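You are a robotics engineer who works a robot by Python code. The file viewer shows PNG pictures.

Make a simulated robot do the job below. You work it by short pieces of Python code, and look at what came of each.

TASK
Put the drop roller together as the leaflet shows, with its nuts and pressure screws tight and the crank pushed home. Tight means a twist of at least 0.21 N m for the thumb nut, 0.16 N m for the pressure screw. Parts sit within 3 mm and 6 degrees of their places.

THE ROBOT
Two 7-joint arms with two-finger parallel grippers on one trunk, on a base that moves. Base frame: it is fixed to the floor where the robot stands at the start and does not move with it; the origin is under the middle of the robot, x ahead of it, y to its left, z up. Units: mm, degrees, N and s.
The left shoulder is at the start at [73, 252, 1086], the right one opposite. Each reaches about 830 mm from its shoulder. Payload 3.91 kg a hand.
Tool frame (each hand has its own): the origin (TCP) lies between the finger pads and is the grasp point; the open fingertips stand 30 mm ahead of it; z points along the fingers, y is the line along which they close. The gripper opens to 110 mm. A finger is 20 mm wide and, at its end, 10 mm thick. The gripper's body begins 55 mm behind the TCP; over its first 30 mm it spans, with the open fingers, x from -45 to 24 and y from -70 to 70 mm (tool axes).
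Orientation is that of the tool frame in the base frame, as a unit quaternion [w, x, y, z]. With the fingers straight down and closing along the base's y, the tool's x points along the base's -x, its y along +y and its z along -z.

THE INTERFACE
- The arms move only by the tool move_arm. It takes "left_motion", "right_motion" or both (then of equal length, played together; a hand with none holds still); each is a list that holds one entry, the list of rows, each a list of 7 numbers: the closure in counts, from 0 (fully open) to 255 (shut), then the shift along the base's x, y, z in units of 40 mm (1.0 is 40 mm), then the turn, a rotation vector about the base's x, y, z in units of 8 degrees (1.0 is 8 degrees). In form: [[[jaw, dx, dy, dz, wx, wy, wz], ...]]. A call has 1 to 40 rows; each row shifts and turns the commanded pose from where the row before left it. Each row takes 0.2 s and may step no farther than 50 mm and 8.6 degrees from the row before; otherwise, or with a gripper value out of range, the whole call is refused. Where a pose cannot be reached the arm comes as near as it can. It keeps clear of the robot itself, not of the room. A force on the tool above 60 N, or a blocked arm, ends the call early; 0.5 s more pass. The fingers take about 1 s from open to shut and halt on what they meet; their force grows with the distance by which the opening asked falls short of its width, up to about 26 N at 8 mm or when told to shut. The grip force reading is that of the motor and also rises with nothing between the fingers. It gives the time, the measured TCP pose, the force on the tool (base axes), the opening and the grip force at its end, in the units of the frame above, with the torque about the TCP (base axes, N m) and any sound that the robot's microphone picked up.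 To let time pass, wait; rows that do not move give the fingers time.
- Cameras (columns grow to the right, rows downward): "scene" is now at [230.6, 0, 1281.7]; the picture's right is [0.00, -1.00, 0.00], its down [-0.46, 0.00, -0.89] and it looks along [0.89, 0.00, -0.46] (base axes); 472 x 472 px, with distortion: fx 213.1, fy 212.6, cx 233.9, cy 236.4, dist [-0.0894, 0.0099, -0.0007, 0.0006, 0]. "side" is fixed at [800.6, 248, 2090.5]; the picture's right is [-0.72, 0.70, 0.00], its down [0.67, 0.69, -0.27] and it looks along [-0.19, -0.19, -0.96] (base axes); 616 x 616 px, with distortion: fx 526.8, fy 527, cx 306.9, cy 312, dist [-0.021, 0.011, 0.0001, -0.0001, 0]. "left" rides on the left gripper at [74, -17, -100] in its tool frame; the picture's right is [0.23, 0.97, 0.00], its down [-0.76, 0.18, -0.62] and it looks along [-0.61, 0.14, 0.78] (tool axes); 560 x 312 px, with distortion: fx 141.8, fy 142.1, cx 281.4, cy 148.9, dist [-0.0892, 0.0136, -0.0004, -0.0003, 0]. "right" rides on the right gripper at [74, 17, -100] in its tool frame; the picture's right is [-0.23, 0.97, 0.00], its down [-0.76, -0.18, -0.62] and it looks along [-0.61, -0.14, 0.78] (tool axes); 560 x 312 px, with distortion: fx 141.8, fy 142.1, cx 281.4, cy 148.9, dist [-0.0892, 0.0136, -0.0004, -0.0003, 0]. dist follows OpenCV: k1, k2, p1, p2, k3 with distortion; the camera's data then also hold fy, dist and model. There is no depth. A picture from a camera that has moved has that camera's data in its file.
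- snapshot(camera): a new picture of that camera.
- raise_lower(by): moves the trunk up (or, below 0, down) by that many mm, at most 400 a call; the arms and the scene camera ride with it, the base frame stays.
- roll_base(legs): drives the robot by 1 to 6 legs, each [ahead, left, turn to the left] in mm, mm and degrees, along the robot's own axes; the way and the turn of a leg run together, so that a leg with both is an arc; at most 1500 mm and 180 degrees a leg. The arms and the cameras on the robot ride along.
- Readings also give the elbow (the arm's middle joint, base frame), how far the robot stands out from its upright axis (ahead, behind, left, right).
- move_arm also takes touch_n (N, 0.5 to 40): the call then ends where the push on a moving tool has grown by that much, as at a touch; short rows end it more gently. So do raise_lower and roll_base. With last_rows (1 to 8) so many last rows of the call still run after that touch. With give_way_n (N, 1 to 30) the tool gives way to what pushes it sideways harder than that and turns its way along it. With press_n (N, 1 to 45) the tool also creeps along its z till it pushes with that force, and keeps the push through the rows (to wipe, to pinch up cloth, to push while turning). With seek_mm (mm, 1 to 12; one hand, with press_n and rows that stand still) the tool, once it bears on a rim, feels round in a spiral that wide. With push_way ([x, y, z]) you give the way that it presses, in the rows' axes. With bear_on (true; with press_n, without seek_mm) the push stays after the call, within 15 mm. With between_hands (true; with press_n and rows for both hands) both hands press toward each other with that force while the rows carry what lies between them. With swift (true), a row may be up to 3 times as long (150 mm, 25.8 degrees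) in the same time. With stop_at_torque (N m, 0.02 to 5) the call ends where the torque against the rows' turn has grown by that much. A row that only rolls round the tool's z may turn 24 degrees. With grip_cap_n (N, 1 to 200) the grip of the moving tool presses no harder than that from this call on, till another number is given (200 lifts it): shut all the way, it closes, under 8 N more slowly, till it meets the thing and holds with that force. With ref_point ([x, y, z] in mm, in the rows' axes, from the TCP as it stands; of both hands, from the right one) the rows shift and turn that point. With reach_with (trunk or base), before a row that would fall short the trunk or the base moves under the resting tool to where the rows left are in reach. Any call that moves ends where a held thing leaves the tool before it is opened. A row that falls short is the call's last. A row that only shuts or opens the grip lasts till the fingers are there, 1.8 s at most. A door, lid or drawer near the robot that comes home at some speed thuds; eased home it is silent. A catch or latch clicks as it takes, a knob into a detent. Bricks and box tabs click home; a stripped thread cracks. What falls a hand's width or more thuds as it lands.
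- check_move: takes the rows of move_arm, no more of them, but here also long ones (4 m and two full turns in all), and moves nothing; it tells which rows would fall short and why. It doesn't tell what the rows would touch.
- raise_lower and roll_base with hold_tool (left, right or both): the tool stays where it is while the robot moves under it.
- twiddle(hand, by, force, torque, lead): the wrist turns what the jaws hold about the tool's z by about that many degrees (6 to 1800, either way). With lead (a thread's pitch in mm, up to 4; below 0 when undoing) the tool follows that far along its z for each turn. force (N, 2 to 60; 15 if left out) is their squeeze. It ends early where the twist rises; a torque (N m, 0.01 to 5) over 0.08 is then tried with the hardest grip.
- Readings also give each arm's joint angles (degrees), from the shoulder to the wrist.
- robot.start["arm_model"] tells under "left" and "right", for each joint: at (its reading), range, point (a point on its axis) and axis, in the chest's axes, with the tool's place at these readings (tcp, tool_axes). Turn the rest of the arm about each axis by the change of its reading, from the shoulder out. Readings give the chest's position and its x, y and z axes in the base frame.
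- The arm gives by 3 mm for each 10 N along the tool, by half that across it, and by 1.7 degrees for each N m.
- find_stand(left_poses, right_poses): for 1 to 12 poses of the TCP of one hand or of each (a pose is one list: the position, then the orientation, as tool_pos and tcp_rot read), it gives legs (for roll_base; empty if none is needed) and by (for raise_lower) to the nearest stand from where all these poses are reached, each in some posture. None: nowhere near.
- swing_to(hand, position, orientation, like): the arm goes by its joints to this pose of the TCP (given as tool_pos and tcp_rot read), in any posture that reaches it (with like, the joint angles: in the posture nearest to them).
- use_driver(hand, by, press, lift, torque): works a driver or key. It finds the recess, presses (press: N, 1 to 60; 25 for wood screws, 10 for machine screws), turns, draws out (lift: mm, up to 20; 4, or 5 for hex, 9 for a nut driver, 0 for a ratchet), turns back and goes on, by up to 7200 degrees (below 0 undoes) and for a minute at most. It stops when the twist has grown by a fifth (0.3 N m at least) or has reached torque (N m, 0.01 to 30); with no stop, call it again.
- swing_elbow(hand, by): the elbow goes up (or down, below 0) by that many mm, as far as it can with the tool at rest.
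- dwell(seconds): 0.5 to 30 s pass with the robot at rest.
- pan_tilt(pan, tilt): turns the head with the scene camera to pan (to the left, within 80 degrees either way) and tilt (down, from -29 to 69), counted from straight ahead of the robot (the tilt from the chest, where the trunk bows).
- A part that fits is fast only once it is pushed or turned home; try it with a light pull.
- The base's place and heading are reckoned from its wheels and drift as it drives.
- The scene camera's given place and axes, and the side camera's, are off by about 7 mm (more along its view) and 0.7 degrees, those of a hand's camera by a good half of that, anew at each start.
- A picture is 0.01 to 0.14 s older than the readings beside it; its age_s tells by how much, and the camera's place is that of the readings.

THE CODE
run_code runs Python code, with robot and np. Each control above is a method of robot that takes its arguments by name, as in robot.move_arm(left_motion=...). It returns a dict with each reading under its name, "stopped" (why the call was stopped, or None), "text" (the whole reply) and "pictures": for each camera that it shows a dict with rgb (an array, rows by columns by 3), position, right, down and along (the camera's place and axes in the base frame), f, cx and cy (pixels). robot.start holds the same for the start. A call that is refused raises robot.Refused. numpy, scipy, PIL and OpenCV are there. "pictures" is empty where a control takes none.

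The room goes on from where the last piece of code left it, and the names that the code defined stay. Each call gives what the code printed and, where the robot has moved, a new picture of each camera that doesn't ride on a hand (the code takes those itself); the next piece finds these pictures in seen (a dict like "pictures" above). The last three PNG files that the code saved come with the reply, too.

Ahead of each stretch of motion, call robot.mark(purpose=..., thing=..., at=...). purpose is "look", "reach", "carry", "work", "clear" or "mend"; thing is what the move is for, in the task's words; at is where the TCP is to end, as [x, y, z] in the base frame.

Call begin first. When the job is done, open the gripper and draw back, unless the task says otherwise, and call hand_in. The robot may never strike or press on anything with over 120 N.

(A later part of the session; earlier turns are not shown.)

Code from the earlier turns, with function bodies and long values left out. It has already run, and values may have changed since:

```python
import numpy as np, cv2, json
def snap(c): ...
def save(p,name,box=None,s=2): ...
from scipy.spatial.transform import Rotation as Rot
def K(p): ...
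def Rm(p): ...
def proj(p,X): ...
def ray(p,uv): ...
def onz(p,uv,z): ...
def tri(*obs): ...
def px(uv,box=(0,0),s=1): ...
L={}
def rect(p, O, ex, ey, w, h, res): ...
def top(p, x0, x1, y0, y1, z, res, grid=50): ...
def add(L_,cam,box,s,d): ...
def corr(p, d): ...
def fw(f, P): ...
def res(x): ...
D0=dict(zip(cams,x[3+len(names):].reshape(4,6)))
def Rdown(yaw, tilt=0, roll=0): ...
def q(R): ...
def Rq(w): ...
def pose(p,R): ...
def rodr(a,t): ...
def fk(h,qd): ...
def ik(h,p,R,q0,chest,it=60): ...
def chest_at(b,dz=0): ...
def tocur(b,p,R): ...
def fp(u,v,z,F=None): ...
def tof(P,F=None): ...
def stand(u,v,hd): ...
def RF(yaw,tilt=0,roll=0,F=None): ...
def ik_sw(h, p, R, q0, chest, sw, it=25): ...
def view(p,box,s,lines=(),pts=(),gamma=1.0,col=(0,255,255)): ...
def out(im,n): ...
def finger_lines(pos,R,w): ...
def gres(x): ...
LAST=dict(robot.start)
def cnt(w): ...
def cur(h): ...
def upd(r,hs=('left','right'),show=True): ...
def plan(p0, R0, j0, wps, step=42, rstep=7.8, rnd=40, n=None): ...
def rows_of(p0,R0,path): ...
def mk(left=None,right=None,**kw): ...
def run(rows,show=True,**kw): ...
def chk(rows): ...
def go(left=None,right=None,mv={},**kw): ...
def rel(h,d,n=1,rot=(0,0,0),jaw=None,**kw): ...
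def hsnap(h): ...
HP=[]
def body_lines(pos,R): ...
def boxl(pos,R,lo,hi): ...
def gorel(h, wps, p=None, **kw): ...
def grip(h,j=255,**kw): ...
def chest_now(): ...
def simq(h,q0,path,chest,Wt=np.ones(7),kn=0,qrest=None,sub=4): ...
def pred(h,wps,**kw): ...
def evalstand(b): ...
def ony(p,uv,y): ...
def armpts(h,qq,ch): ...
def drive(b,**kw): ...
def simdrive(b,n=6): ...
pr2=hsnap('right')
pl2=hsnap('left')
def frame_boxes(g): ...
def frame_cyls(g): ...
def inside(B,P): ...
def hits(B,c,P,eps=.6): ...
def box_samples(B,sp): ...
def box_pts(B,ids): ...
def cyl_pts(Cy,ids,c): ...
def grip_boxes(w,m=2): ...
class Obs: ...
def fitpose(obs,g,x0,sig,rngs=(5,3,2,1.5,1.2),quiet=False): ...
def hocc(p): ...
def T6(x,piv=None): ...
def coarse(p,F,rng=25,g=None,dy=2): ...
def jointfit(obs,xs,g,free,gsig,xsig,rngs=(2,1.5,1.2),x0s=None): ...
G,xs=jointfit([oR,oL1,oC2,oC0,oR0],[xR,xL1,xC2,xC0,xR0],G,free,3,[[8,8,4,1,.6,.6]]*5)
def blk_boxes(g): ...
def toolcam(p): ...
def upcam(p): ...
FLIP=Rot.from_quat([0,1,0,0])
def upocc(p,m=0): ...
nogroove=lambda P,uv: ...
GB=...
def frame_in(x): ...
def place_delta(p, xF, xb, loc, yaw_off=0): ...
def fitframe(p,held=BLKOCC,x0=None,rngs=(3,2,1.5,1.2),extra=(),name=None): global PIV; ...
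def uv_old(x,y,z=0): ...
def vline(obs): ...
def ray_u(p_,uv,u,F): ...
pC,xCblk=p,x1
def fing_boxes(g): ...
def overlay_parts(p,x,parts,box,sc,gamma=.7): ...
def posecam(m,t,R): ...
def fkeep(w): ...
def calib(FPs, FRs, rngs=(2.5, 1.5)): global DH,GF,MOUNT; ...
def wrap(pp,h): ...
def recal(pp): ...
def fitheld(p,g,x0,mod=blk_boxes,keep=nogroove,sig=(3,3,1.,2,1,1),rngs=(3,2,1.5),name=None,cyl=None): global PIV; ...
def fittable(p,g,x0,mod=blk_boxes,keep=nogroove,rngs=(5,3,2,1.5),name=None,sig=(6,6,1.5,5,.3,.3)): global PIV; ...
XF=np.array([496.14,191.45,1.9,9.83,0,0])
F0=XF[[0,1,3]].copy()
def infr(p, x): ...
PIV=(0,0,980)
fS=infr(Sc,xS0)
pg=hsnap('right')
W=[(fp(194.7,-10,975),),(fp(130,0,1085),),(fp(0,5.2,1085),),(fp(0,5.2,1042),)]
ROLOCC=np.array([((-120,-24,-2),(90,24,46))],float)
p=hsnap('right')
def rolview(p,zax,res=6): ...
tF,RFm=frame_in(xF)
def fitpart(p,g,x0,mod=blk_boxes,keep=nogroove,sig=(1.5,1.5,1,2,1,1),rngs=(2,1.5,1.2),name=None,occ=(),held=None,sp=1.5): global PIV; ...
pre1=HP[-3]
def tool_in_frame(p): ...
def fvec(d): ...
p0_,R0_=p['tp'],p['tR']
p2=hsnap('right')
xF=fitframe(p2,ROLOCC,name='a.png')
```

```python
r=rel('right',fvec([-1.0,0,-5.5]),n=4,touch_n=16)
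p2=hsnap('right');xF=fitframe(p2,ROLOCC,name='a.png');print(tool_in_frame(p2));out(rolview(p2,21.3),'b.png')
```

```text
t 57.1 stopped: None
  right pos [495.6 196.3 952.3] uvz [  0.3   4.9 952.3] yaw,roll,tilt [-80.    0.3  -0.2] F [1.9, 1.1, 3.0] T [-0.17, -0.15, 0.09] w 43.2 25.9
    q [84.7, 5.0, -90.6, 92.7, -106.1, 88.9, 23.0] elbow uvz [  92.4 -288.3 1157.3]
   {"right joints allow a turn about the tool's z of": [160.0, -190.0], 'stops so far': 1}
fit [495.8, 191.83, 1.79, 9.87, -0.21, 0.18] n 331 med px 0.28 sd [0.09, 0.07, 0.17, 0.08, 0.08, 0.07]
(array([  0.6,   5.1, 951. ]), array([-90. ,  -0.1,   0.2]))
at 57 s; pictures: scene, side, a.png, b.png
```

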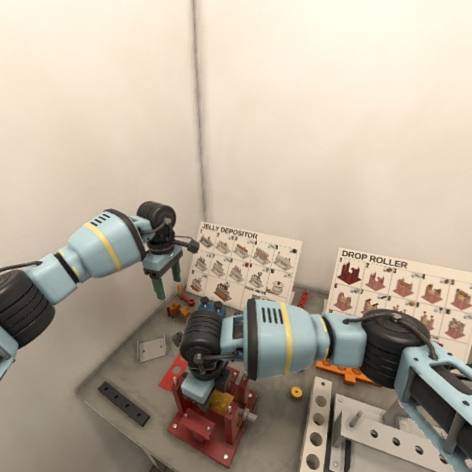

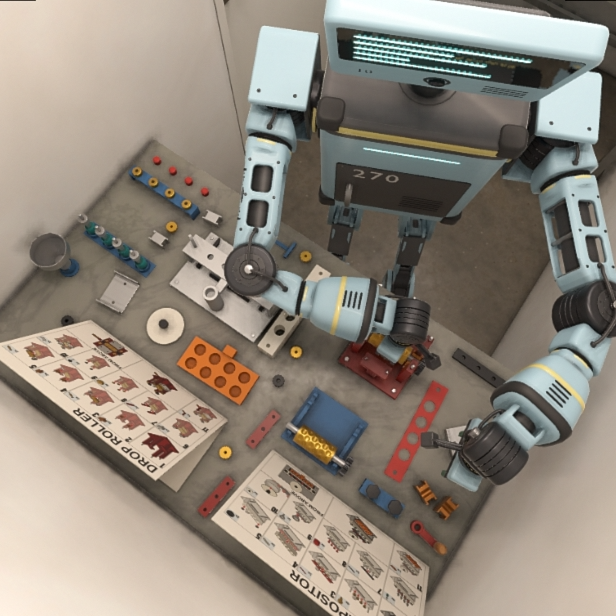

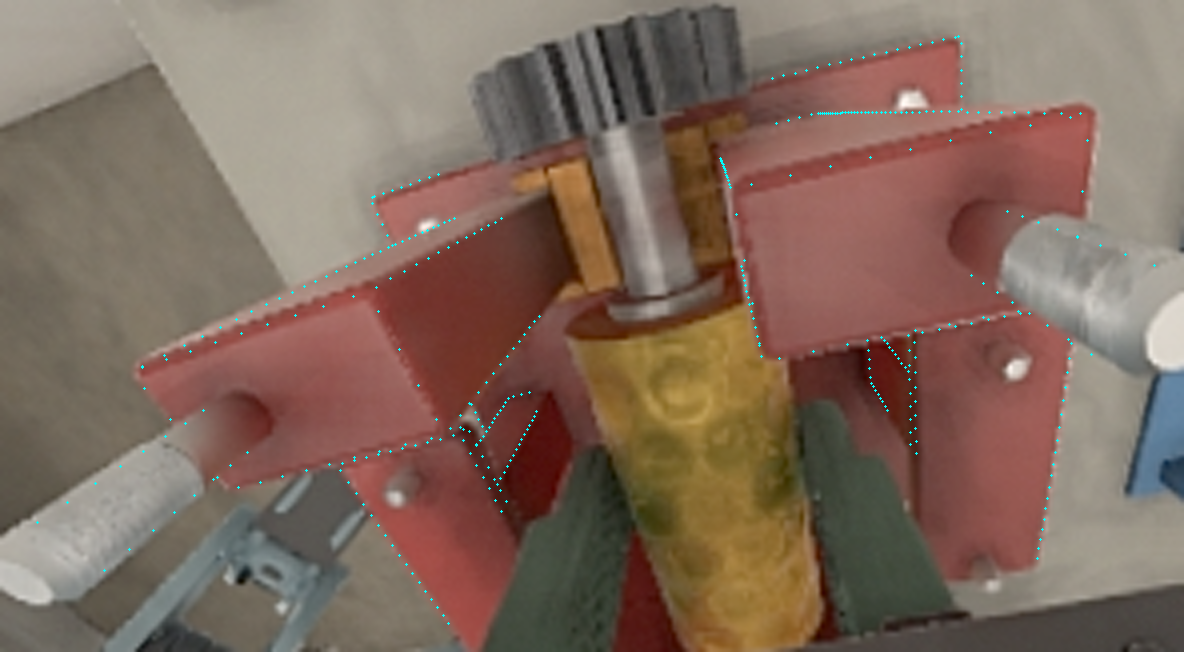

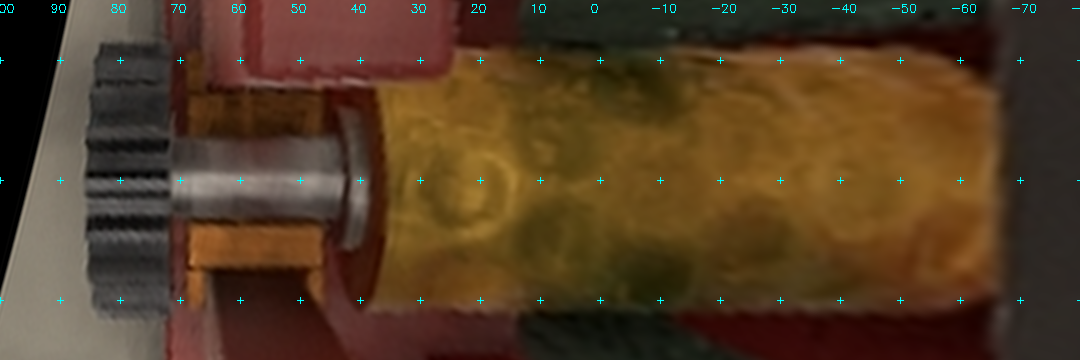

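```python
robot.mark(purpose='clear',thing='lower roller',at=fp(0,5,1070).tolist())
grip('right',cnt(56))
p2=hsnap('right');xF=fitframe(p2,ROLOCC,name='a.png');print(tool_in_frame(p2));out(rolview(p2,21.3),'b.png')
C4=corr(snap('scene'),D0['scene']);out(view(C4,(195,380,275,440),14,gamma=.7),'c.png')
```

```text
t 58.6 stopped: None
  right pos [495.3 196.9 953. ] uvz [  0.1   5.5 953. ] yaw,roll,tilt [-80.    0.1  -0.1] F [0.0, 0.5, 0.2] T [0.0, -0.03, -0.03] w 56.2 0.0
    q [84.7, 5.1, -90.5, 92.8, -105.9, 88.8, 23.0] elbow uvz [  94.6 -288.2 1158.1]
   {'left_mean force': [-0.09, 0.06, 0.06], 'right_mean force': [-0.07, -0.36, -3.44], "right joints allow a turn about the tool's z of": [160.0, -190.0], 'stops so far': 1}
fit [496.55, 190.43, 0.6, 9.99, 0.32, -0.19] n 351 med px 0.19 sd [0.09, 0.04, 0.2, 0.06, 0.09, 0.06]
(array([ -0.6,   4.7, 951.7]), array([-90. ,   0.2,   0.4]))
at 59 s; pictures: scene, side, a.png, b.png, c.png
```

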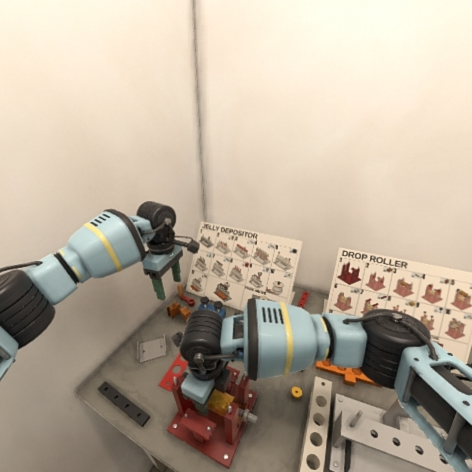

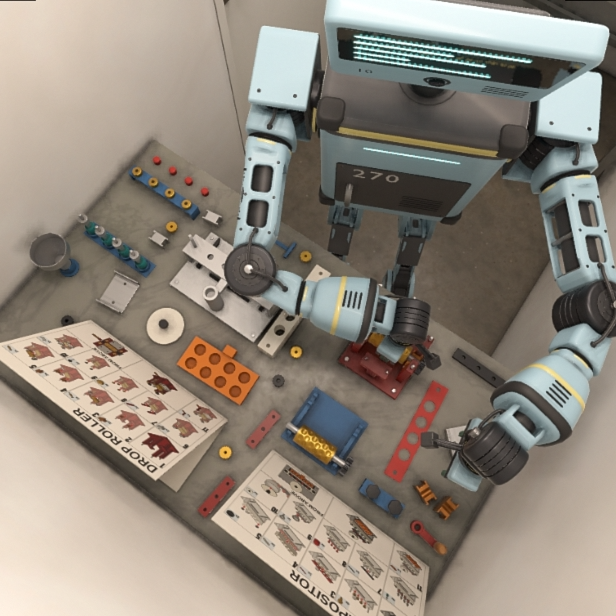

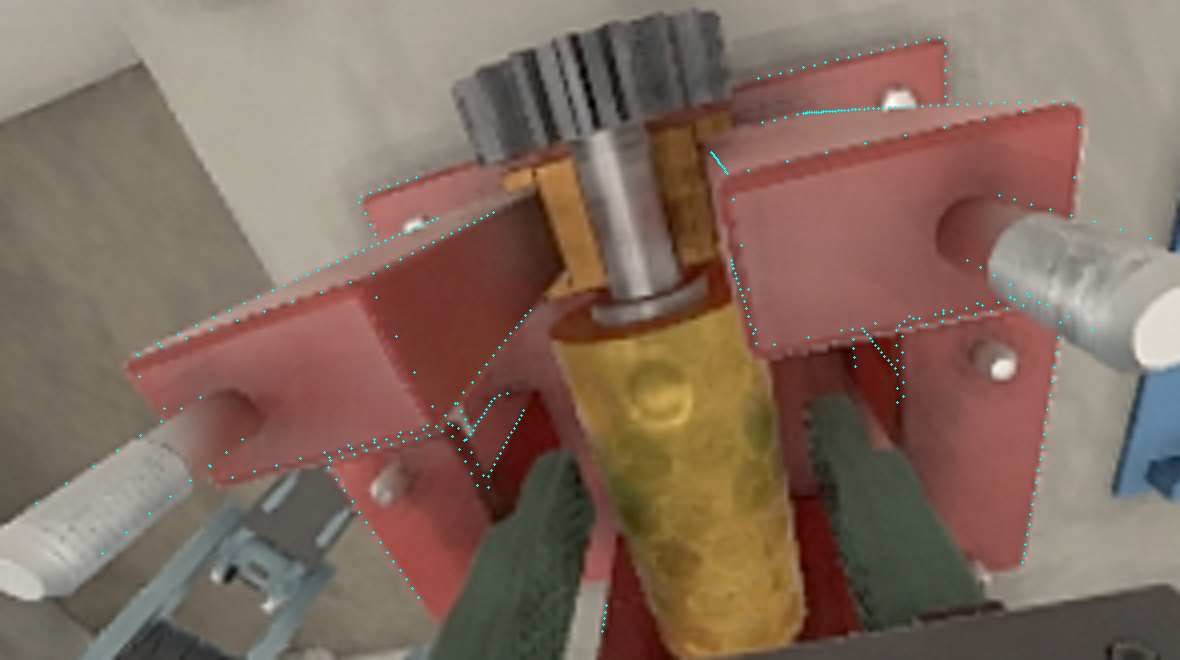

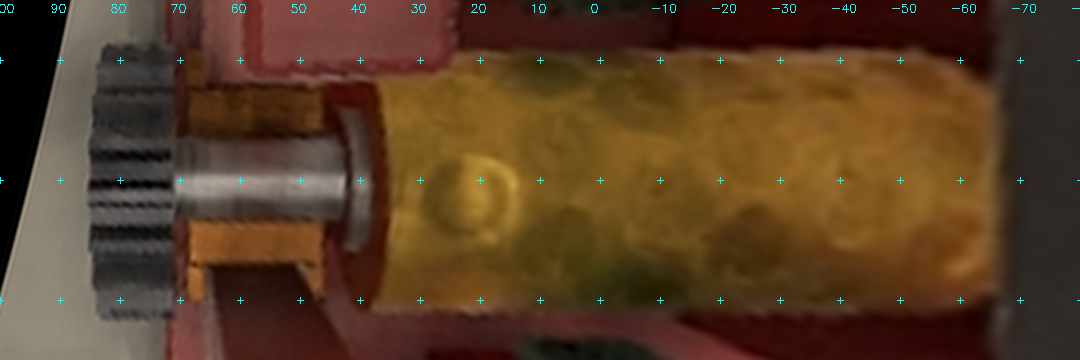

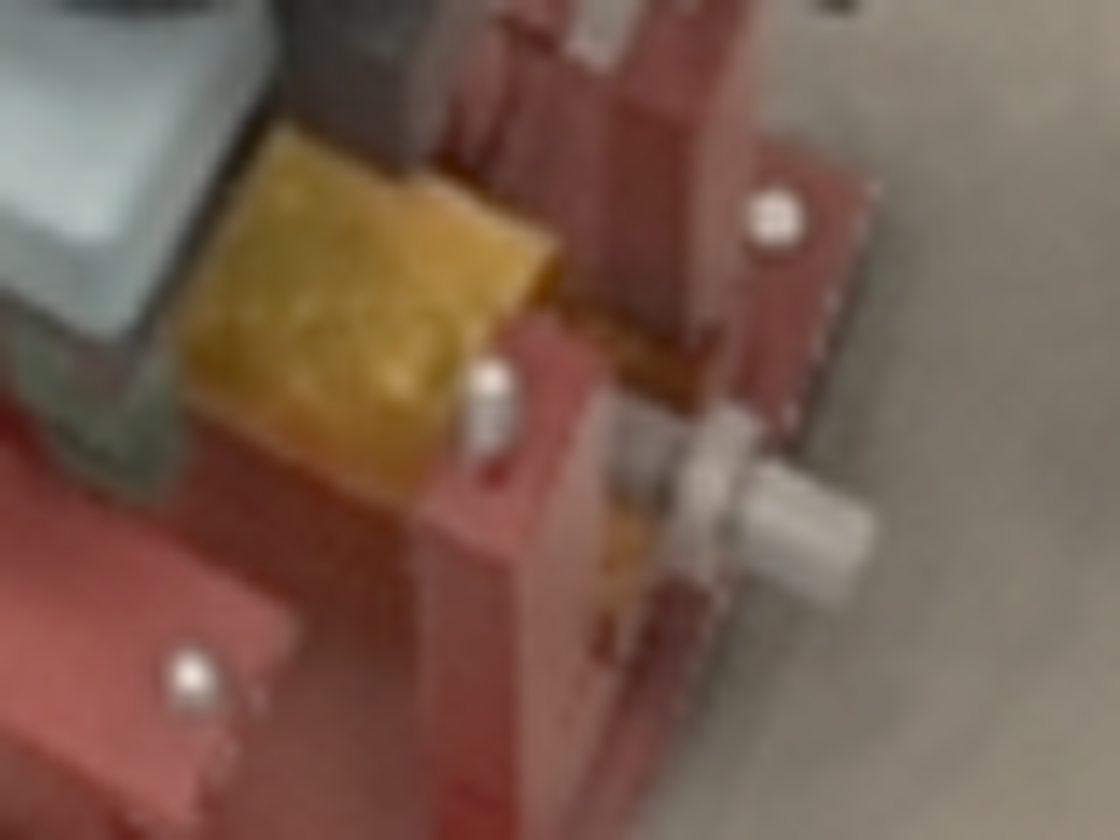

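```python
pl3=hsnap('left')
fitframe(pl2,None,XF,rngs=(5,3,2,1.5),name='c.png');fL2=infr(pl2,pl2['xF'])
out(np.hstack([top(c,160,340,170,380,891,3.3,20) for c in (fS,fL2)]),'a.png')
out(np.hstack([top(c,0,340,200,400,850.3,3.3,20) for c in (fS,fL2)]),'b.png')
```

```text
fit [495.79, 192.02, 2.88, 10.46, -0.36, 0.22] n 509 med px 0.23 sd [0.49, 0.33, 0.64, 0.11, 0.17, 0.09]
at 59 s; pictures: c.png, a.png, b.png
```

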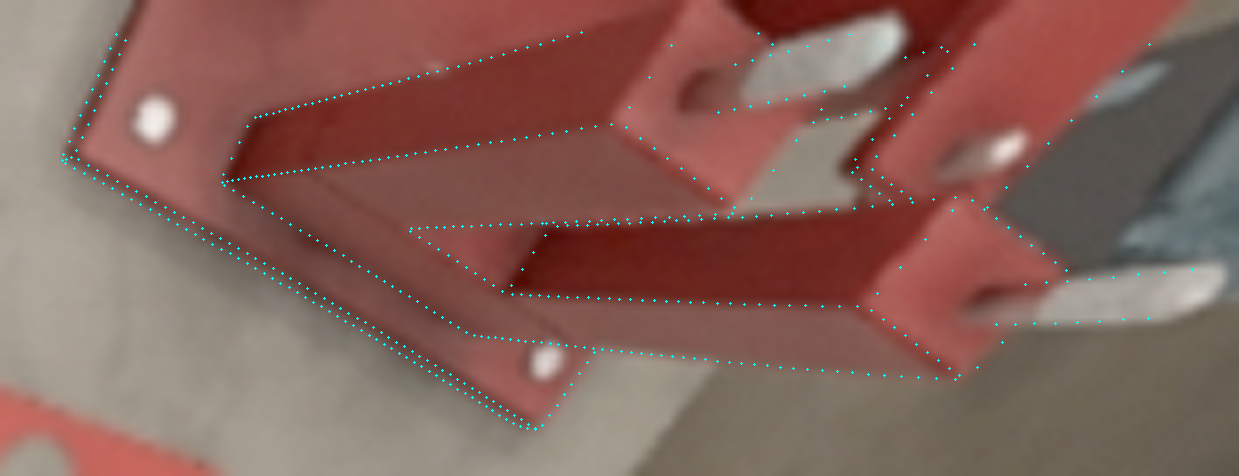

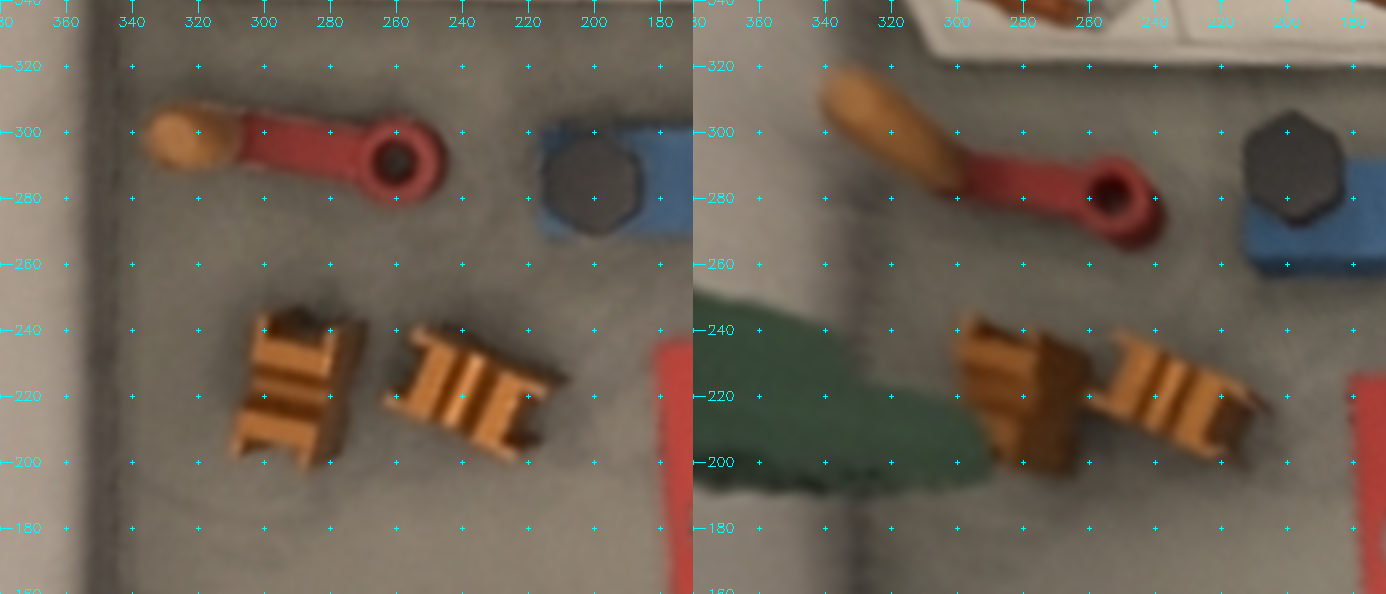

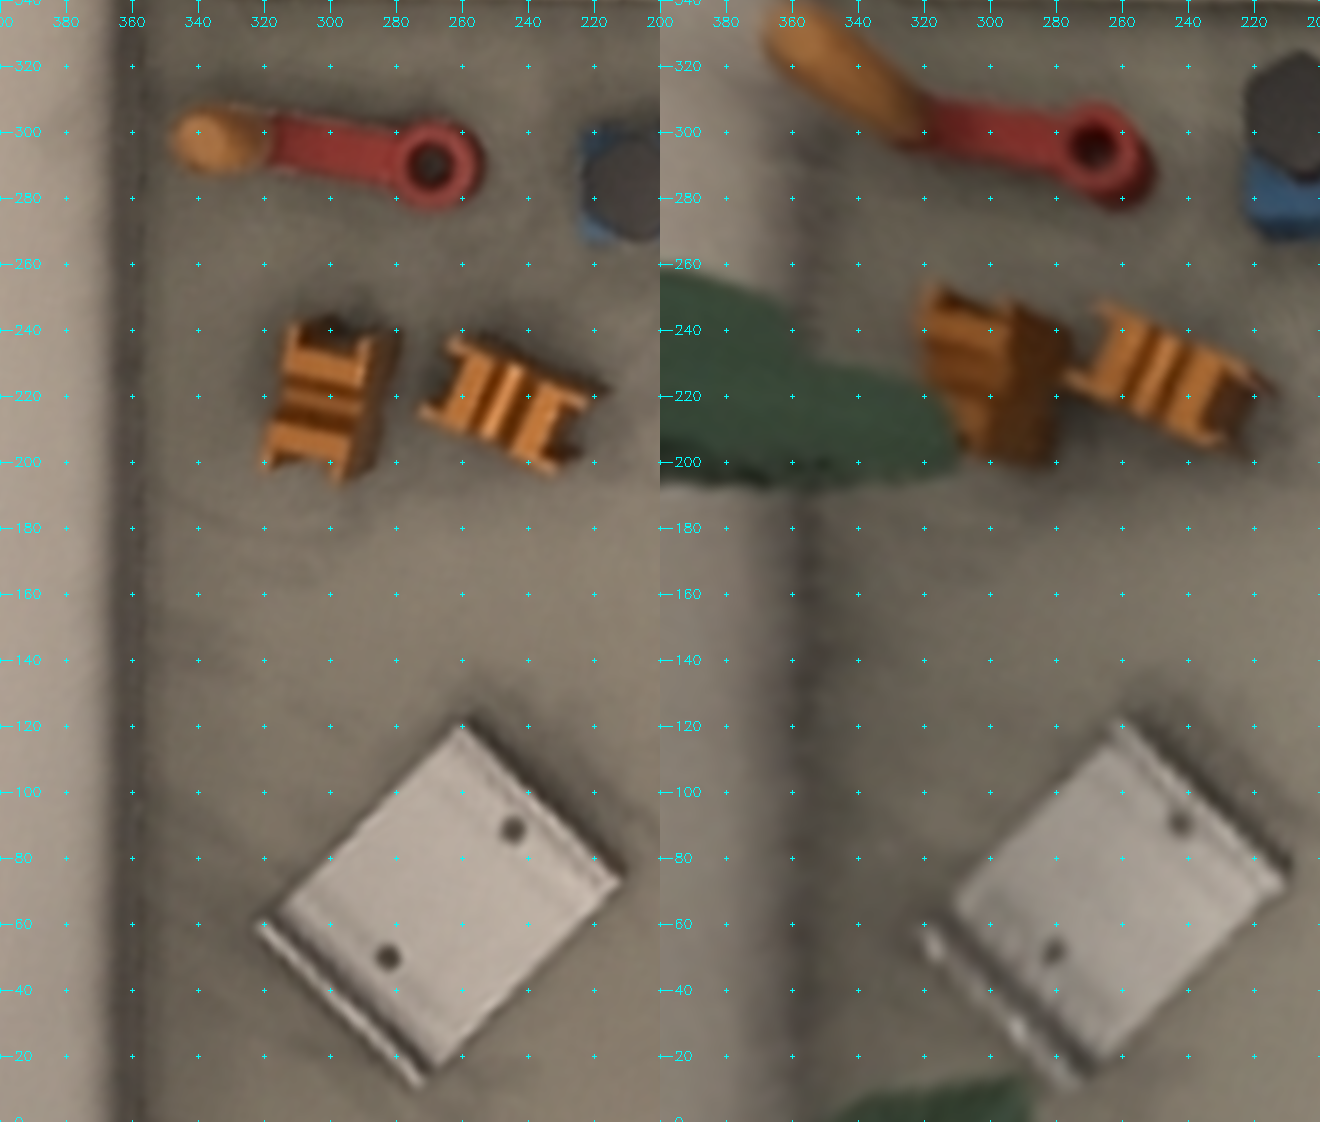

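```python
def relb(x,y,z):
    bx,by,hd=LAST['robot x, y, heading'];return np.array([bx,by,0])+Rot.from_euler('z',hd,degrees=True).apply([x,y,z])
pk=relb(585,-160,1090);print(tof(pk))
W=[(fp(0,5,1075),),(pk,RF(-85),cnt(46))]
pred('right',W)
robot.mark(purpose='clear',thing='lower roller',at=pk.tolist())
r=go(right=W,rnd=25)
bL=stand(-345,-292,-20);print(bL);simdrive(bL,7)
C5=corr(snap('scene'),D0['scene']);out(view(C5,(160,345,275,472),9,gamma=.7),'a.png')
```

```text
[ 283.1 -100.1 1090. ]
right elbow v range -370.0 -286.0 z min 1168.0 end [ 130.9 -366.1 1244.1] q end [ 98.7  19.9 -80.1  61.1 -96.   97.3 -29.2] margin [ 71.  28.  58.  48.  60.  16. 143.]
t 61.5 stopped: None
  right pos [ 791.4  140.9 1084.7] uvz [ 282.3 -100.2 1084.7] yaw,roll,tilt [-75.7  -0.2  -0.1] F [-0.9, -0.6, 0.3] T [-0.01, 0.01, -0.04] w 47.1 0.1
    q [98.3, 20.3, -80.3, 61.8, -95.9, 96.9, -28.5] elbow uvz [ 130.3 -367.8 1243.6]
   {"right joints allow a turn about the tool's z of": [200.0, -140.0], 'stops so far': 1}
(np.float64(206.05689531645402), np.float64(-155.16331823395782), np.float64(-10.17))
L tcp [ 144.9  215.8 1088.9] el [-159.   250.2 1233.5] R tcp [ 282.3 -100.2 1084.7] el [ 130.3 -367.8 1243.6]
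L tcp [ 196.   136.1 1088.9] el [-100.7  210.1 1233.5] R tcp [ 290.7 -195.2 1084.7] el [ 104.9 -440.5 1243.6]
L tcp [ 236.2   50.4 1088.9] el [ -48.2  162.7 1233.5] R tcp [ 286.6 -290.5 1084.7] el [  70.2 -509.2 1243.6]
L tcp [ 264.8  -39.9 1088.9] el [  -2.4  108.8 1233.5] R tcp [ 270.  -384.4 1084.7] el [  26.7 -572.8 1243.6]
L tcp [ 281.3 -133.1 1088.9] el [  35.9   49.4 1233.5] R tcp [ 241.2 -475.3 1084.7] el [ -24.7 -630.2 1243.6]
L tcp [ 285.5 -227.6 1088.9] el [  66.1  -14.5 1233.5] R tcp [ 200.8 -561.6 1084.7] el [ -83.2 -680.3 1243.6]
L tcp [ 277.1 -321.9 1088.9] el [  87.7  -81.8 1233.5] R tcp [ 149.3 -641.9 1084.7] el [-147.8 -722.2 1243.6]
at 61 s; pictures: scene, side, a.png
```

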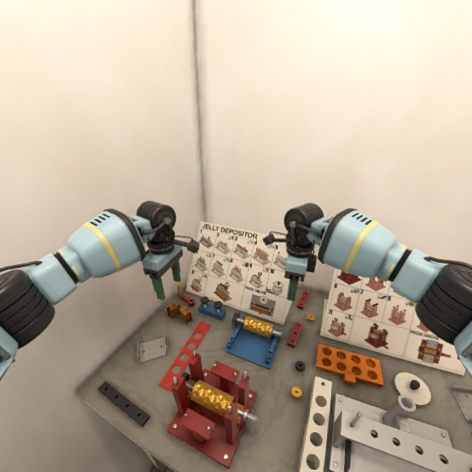

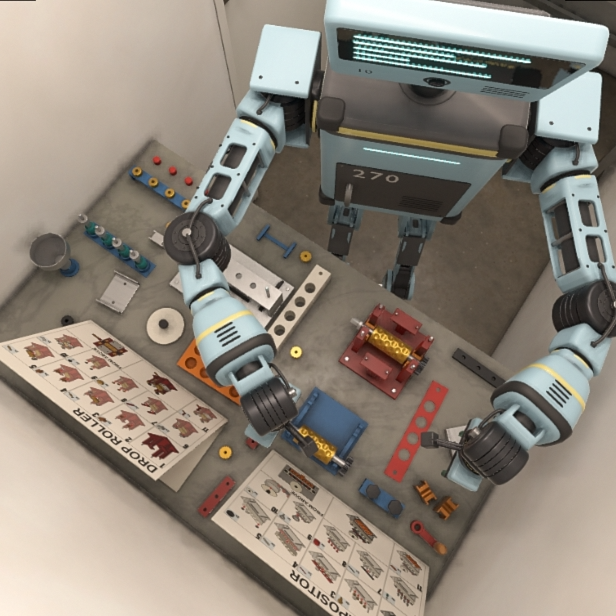

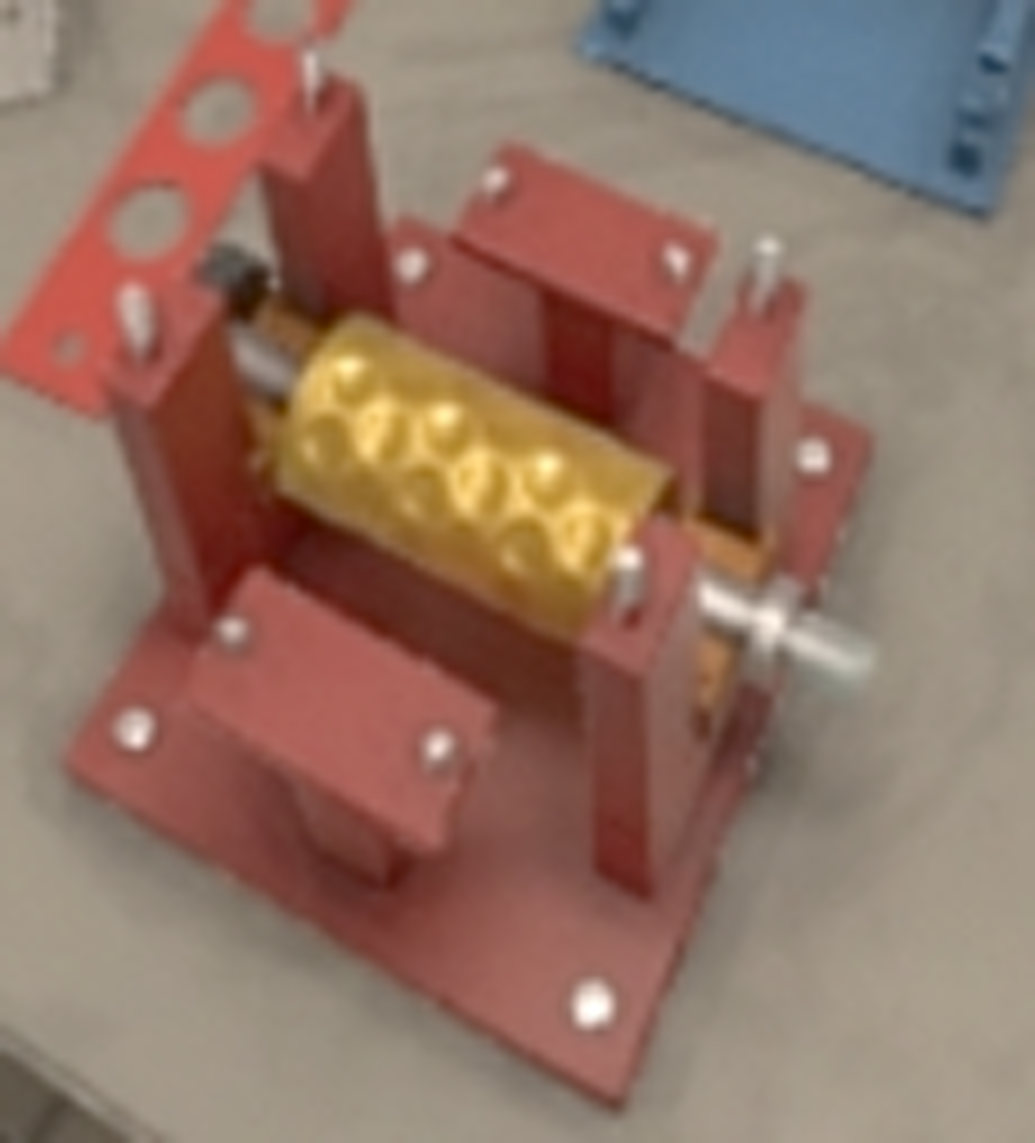

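```python
robot.mark(purpose='reach',thing='middle bearing',at=fp(220,238,908).tolist())
r=drive(bL)
pl=hsnap('left');save(pl,'a.png',s=2.5)
C6=corr(snap('scene'),D0['scene']);save(C6,'b.png',s=2)
```

```text
t 64.0 stopped: None
  left pos [ 821.2  -66.4 1090. ] uvz [ 276.3 -309.6 1090. ] yaw,roll,tilt [62.7 -0.3 -0.2] F [0.4, 0.4, 0.2] T [0.01, -0.01, 0.04] w 70.0 0.1
    q [96.5, 20.8, -74.9, 59.2, -100.4, 99.5, -71.3] elbow uvz [  76.8  -70.7 1232.2]
  right pos [ 757.1 -404.4 1084.2] uvz [ 155.4 -631.7 1084.2] yaw,roll,tilt [-119.1   -0.1   -0.1] F [-0.9, 0.4, 0.4] T [0.02, -0.03, -0.02] w 47.1 0.0
    q [98.3, 20.2, -80.3, 61.7, -96.0, 96.8, -28.9] elbow uvz [-134.9 -722.  1243. ]
   {'stops so far': 1}
base [200.7, -151.5, -8.9] wanted [ 206.1 -155.2  -10.2]
at 64 s; pictures: scene, side, a.png, b.png
```

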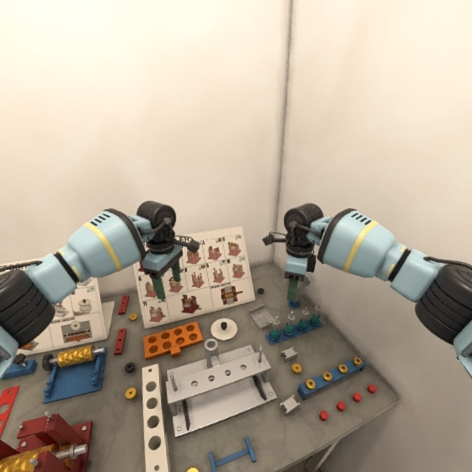

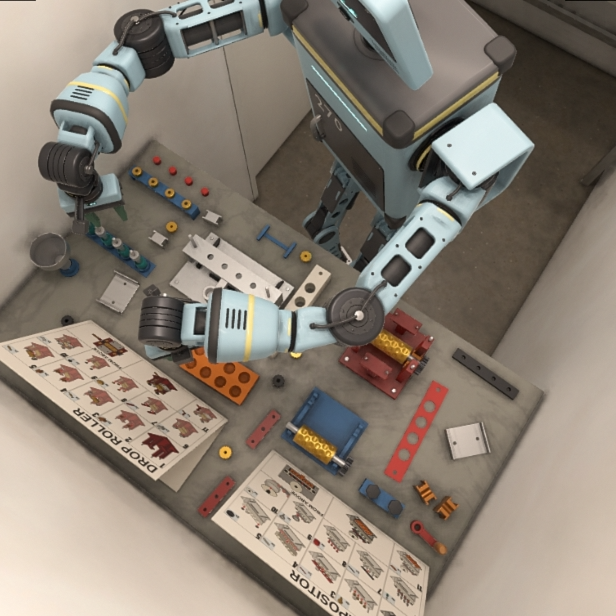

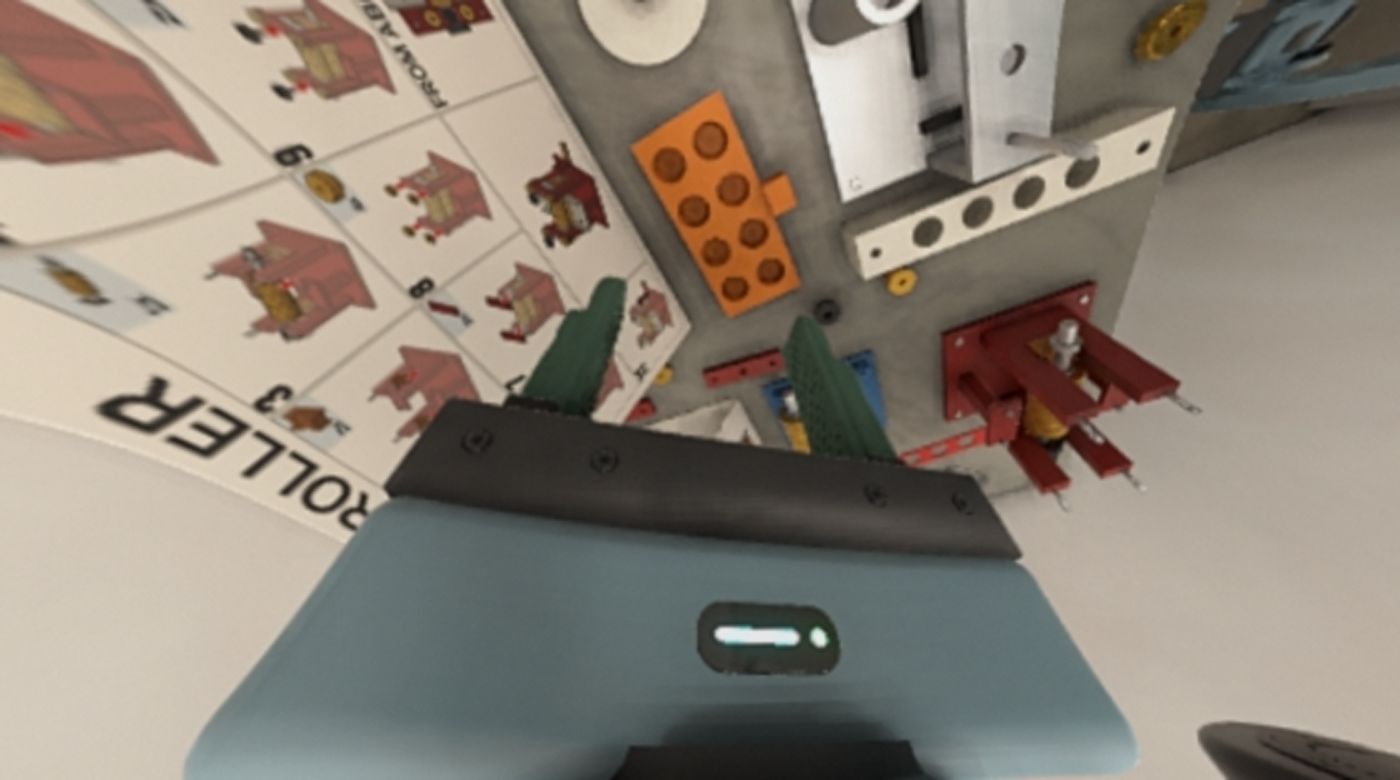

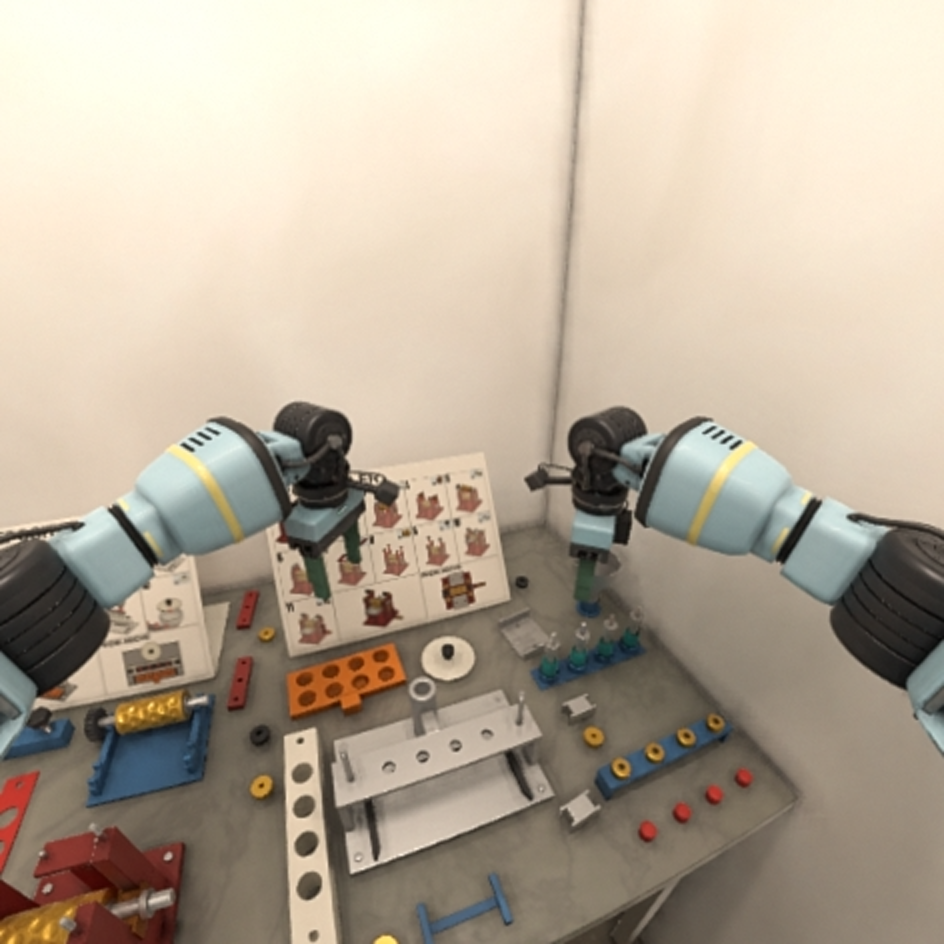

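```python
Fc=coarse(pl,F0,25);print(Fc)
x=fitframe(pl,None,[Fc[0],Fc[1],1.5,Fc[2],0,0],rngs=(3,2,1.5,1.2),name='a.png')
Lf={k:uv_old(*v)+[0,0,5] for k,v in L.items()};print(Lf)
def leaf(c,res=3.5):
    O=np.array([497.,-209,1111]);e1=np.array([0,-1.,0]);e2=np.array([-.5,0,-.866])
    return rect(c,O-10*e1-10*e2,e1,e2,440,320,res)
out(leaf(infr(pl,x)),'b.png')
pr2['xF']=np.array([496.14,191.45,1.9,9.83,0,0]);pC['xF']=pr2['xF']
out(np.hstack([leaf(infr(pr2,pr2['xF']))[380:,:640],leaf(infr(pC,pC['xF']))[380:,880:]]),'c.png')
```

```text
[486.1 202.4   8.8]
fit [488.53, 194.38, 3.93, 11.37, -0.03, -0.01] n 982 med px 0.15 sd [0.52, 0.52, 0.46, 0.15, 0.15, 0.17]
{'TL': array([ 499.9, -207.5, 1111.2]), 'BL': array([ 349. , -210.4,  849.9]), 'BR': array([ 349.2, -630.4,  851.6])}
at 64 s; pictures: a.png, b.png, c.png
```

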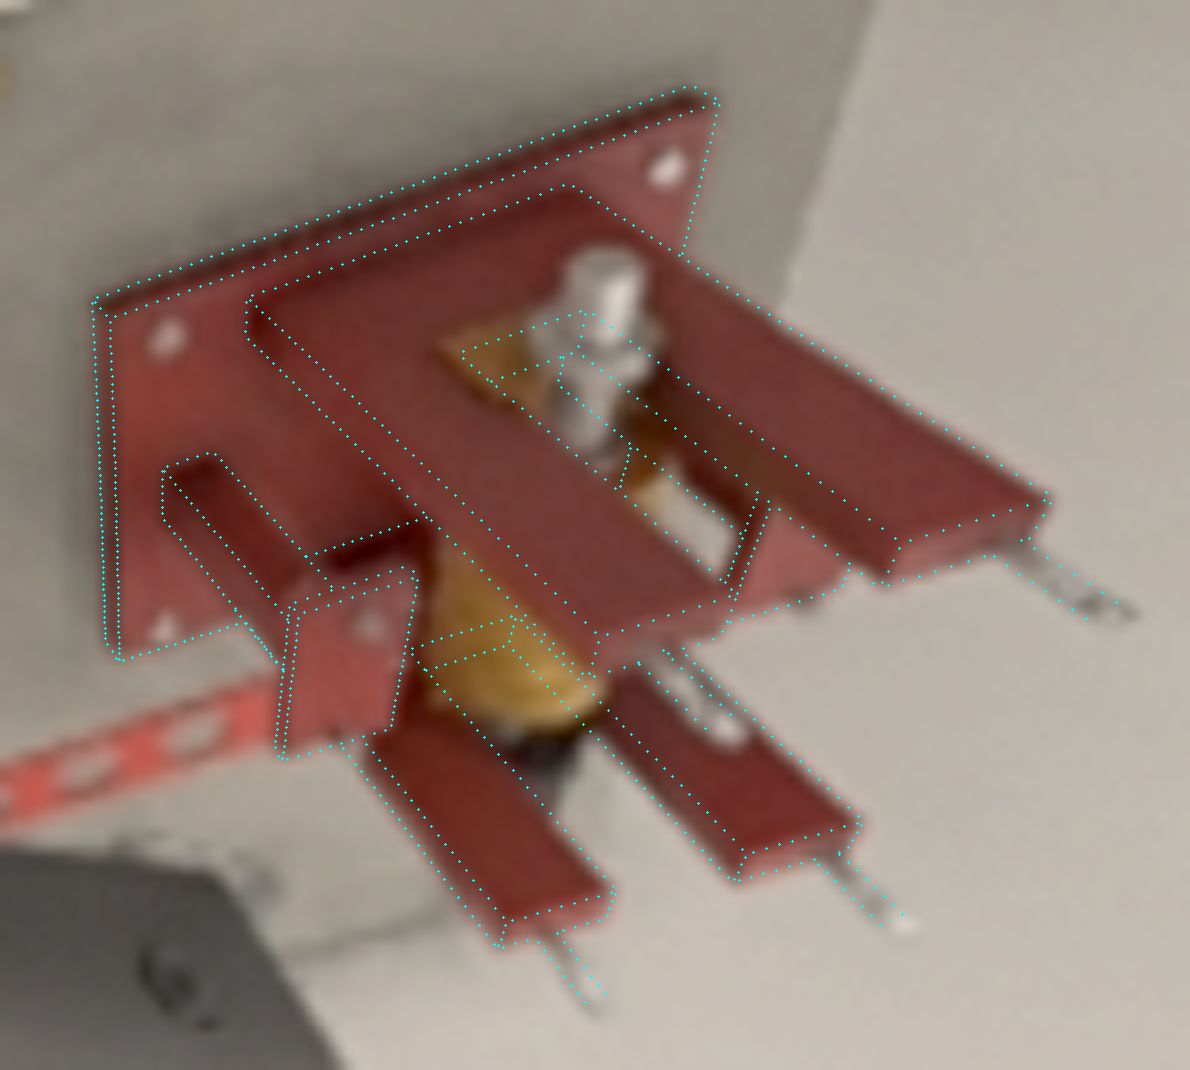

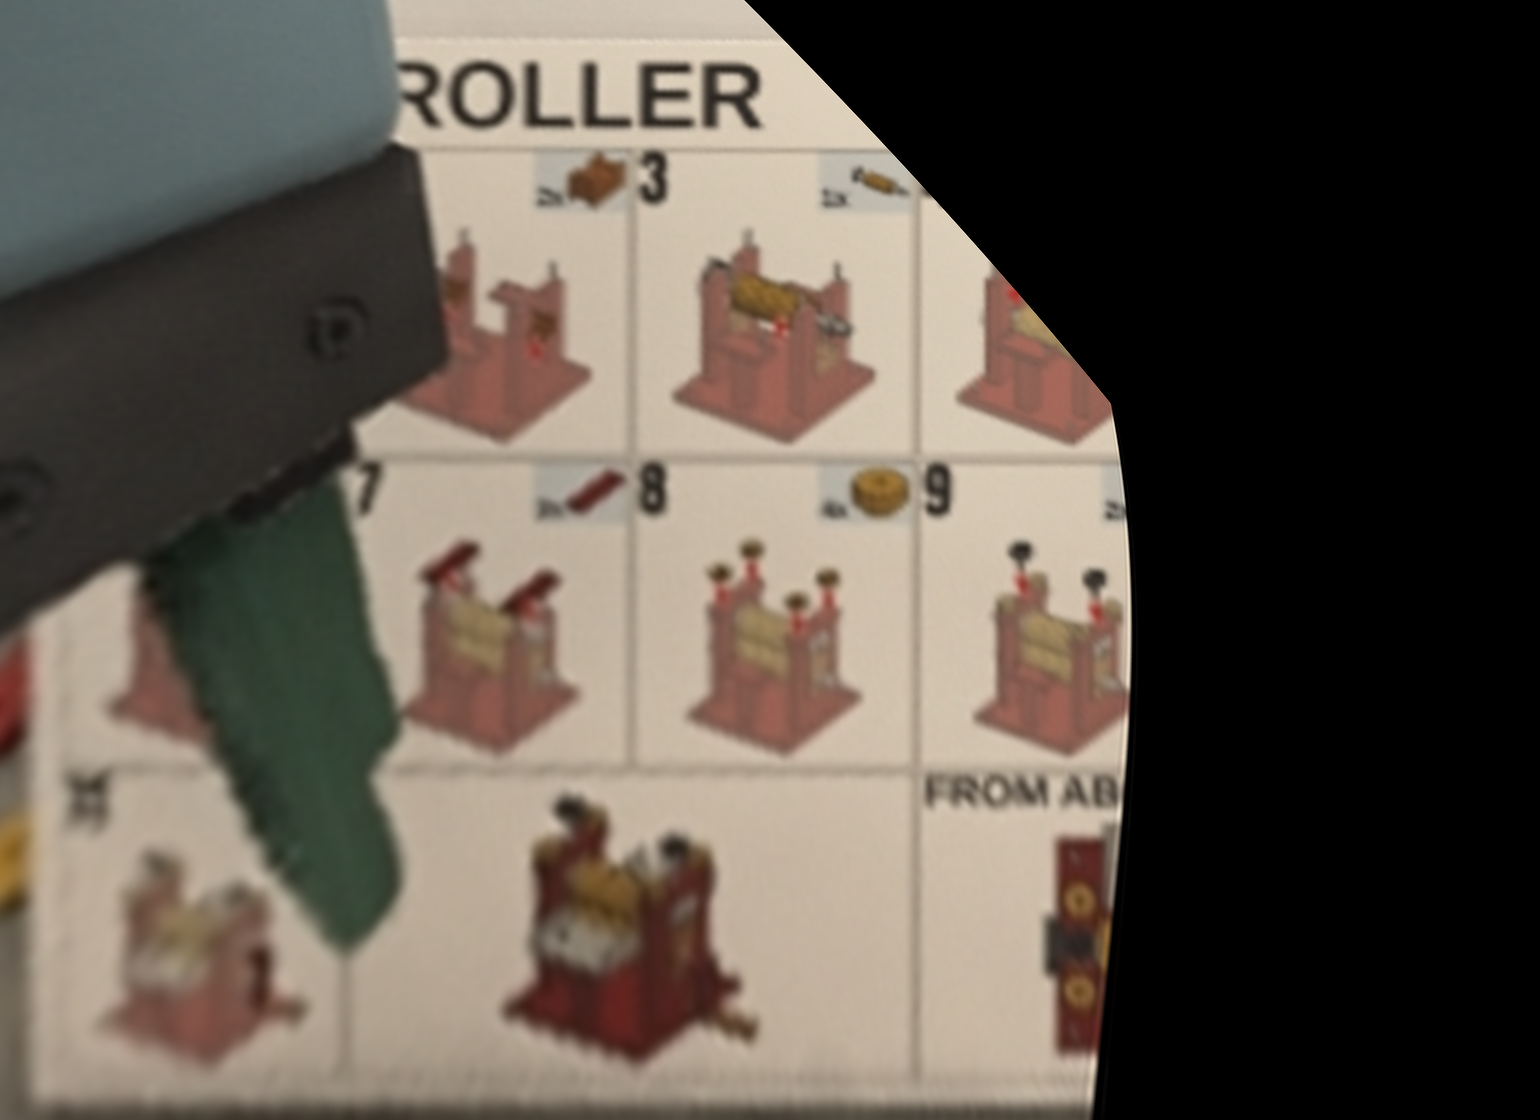

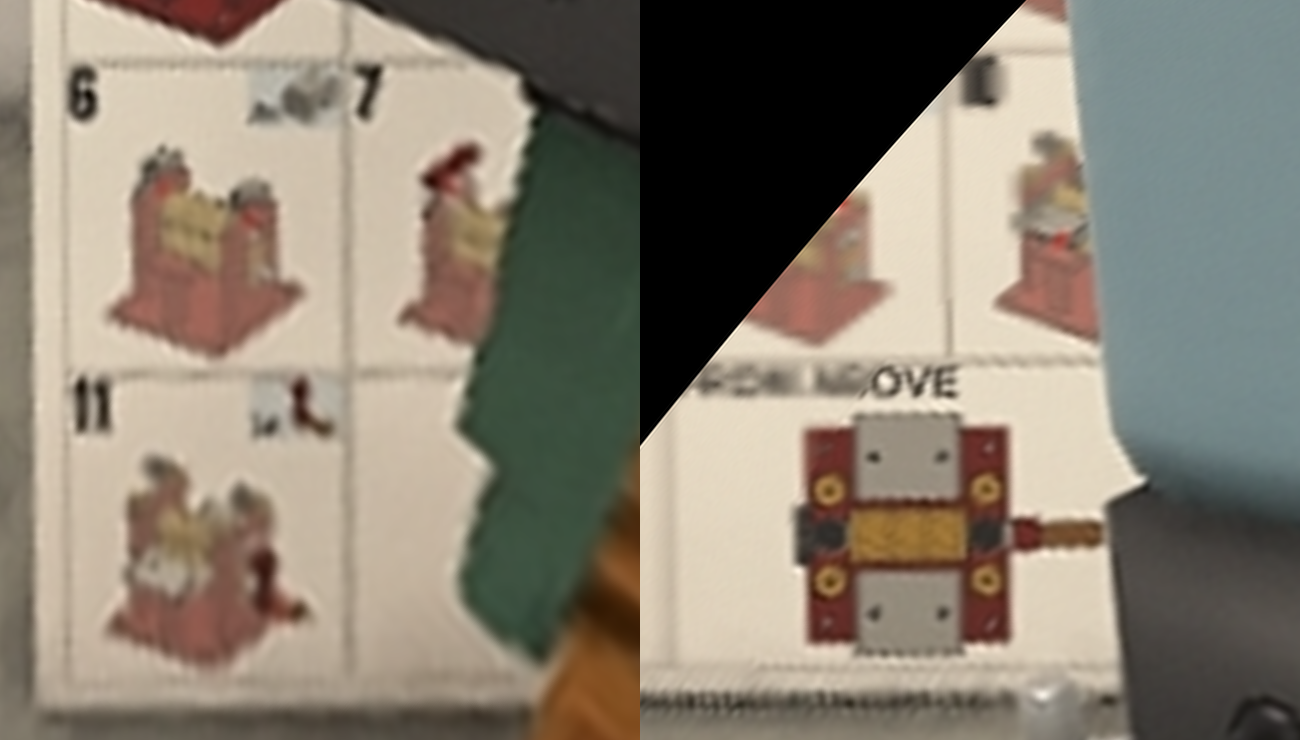

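```python
XF=np.array([488.5,194.4,2.5,11.3,0,0]);F0=XF[[0,1,3]].copy()
W=[(fp(245,60,1060),RF(60),cnt(48)),(fp(220,238,1005),RF(65)),(fp(220,238,955),)]
pred('left',W)
robot.mark(purpose='reach',thing='middle bearing',at=fp(220,238,912).tolist())
r=go(left=W,rnd=30)
p=hsnap('left');save(p,'a.png',s=2.5)
GM=dict(GB,H=40)
c0=fp(220,238,852);xB=fittable(p,GM,[*c0,F0[2]+65,0,0],rngs=(6,4,3,2,1.5),name='b.png')
c0=fp(221,292,852);xA=fittable(p,GM,[*c0,F0[2]-12,0,0],rngs=(6,4,3,2,1.5),name='c.png');print(p['tp'],tof(xB[:3]),tof(xA[:3]))
```

```text
left elbow v range -60.0 237.0 z min 1217.0 end [ -78.5  232.8 1223.4] q end [  73.2   84.   -77.9   69.2  -87.2   75.  -110.2] margin [74. 47. 69. 55. 64. 15. 62.]
t 67.8 stopped: None
  left pos [656.8 471.8 954.5] uvz [219.4 239.  954.5] yaw,roll,tilt [76.4  0.1  0.1] F [0.0, -0.8, -0.7] T [0.03, -0.01, -0.02] w 47.9 0.2
    q [69.3, 84.0, -73.6, 69.1, -87.8, 75.2, -110.5] elbow uvz [ -81.2  228.6 1218.8]
   {"left joints allow a turn about the tool's z of": [60.0, -280.0], 'stops so far': 1}
fit [661.17, 471.95, 857.6, 76.99, 0.61, 0.12] n 237 med px 0.16 sd [0.31, 0.7, 1.49, 0.51, 0.76, 0.45]
fit [651.44, 526.57, 851.28, -1.34, 0.01, -4.04] n 153 med px 0.23 sd [0.31, 1.25, 1.88, 1.09, 0.3, 1.23]
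[656.8 472.1 954.4] [223.7 238.3 857.6] [224.9 293.8 851.3]
at 68 s; pictures: scene, side, a.png, b.png, c.png
```

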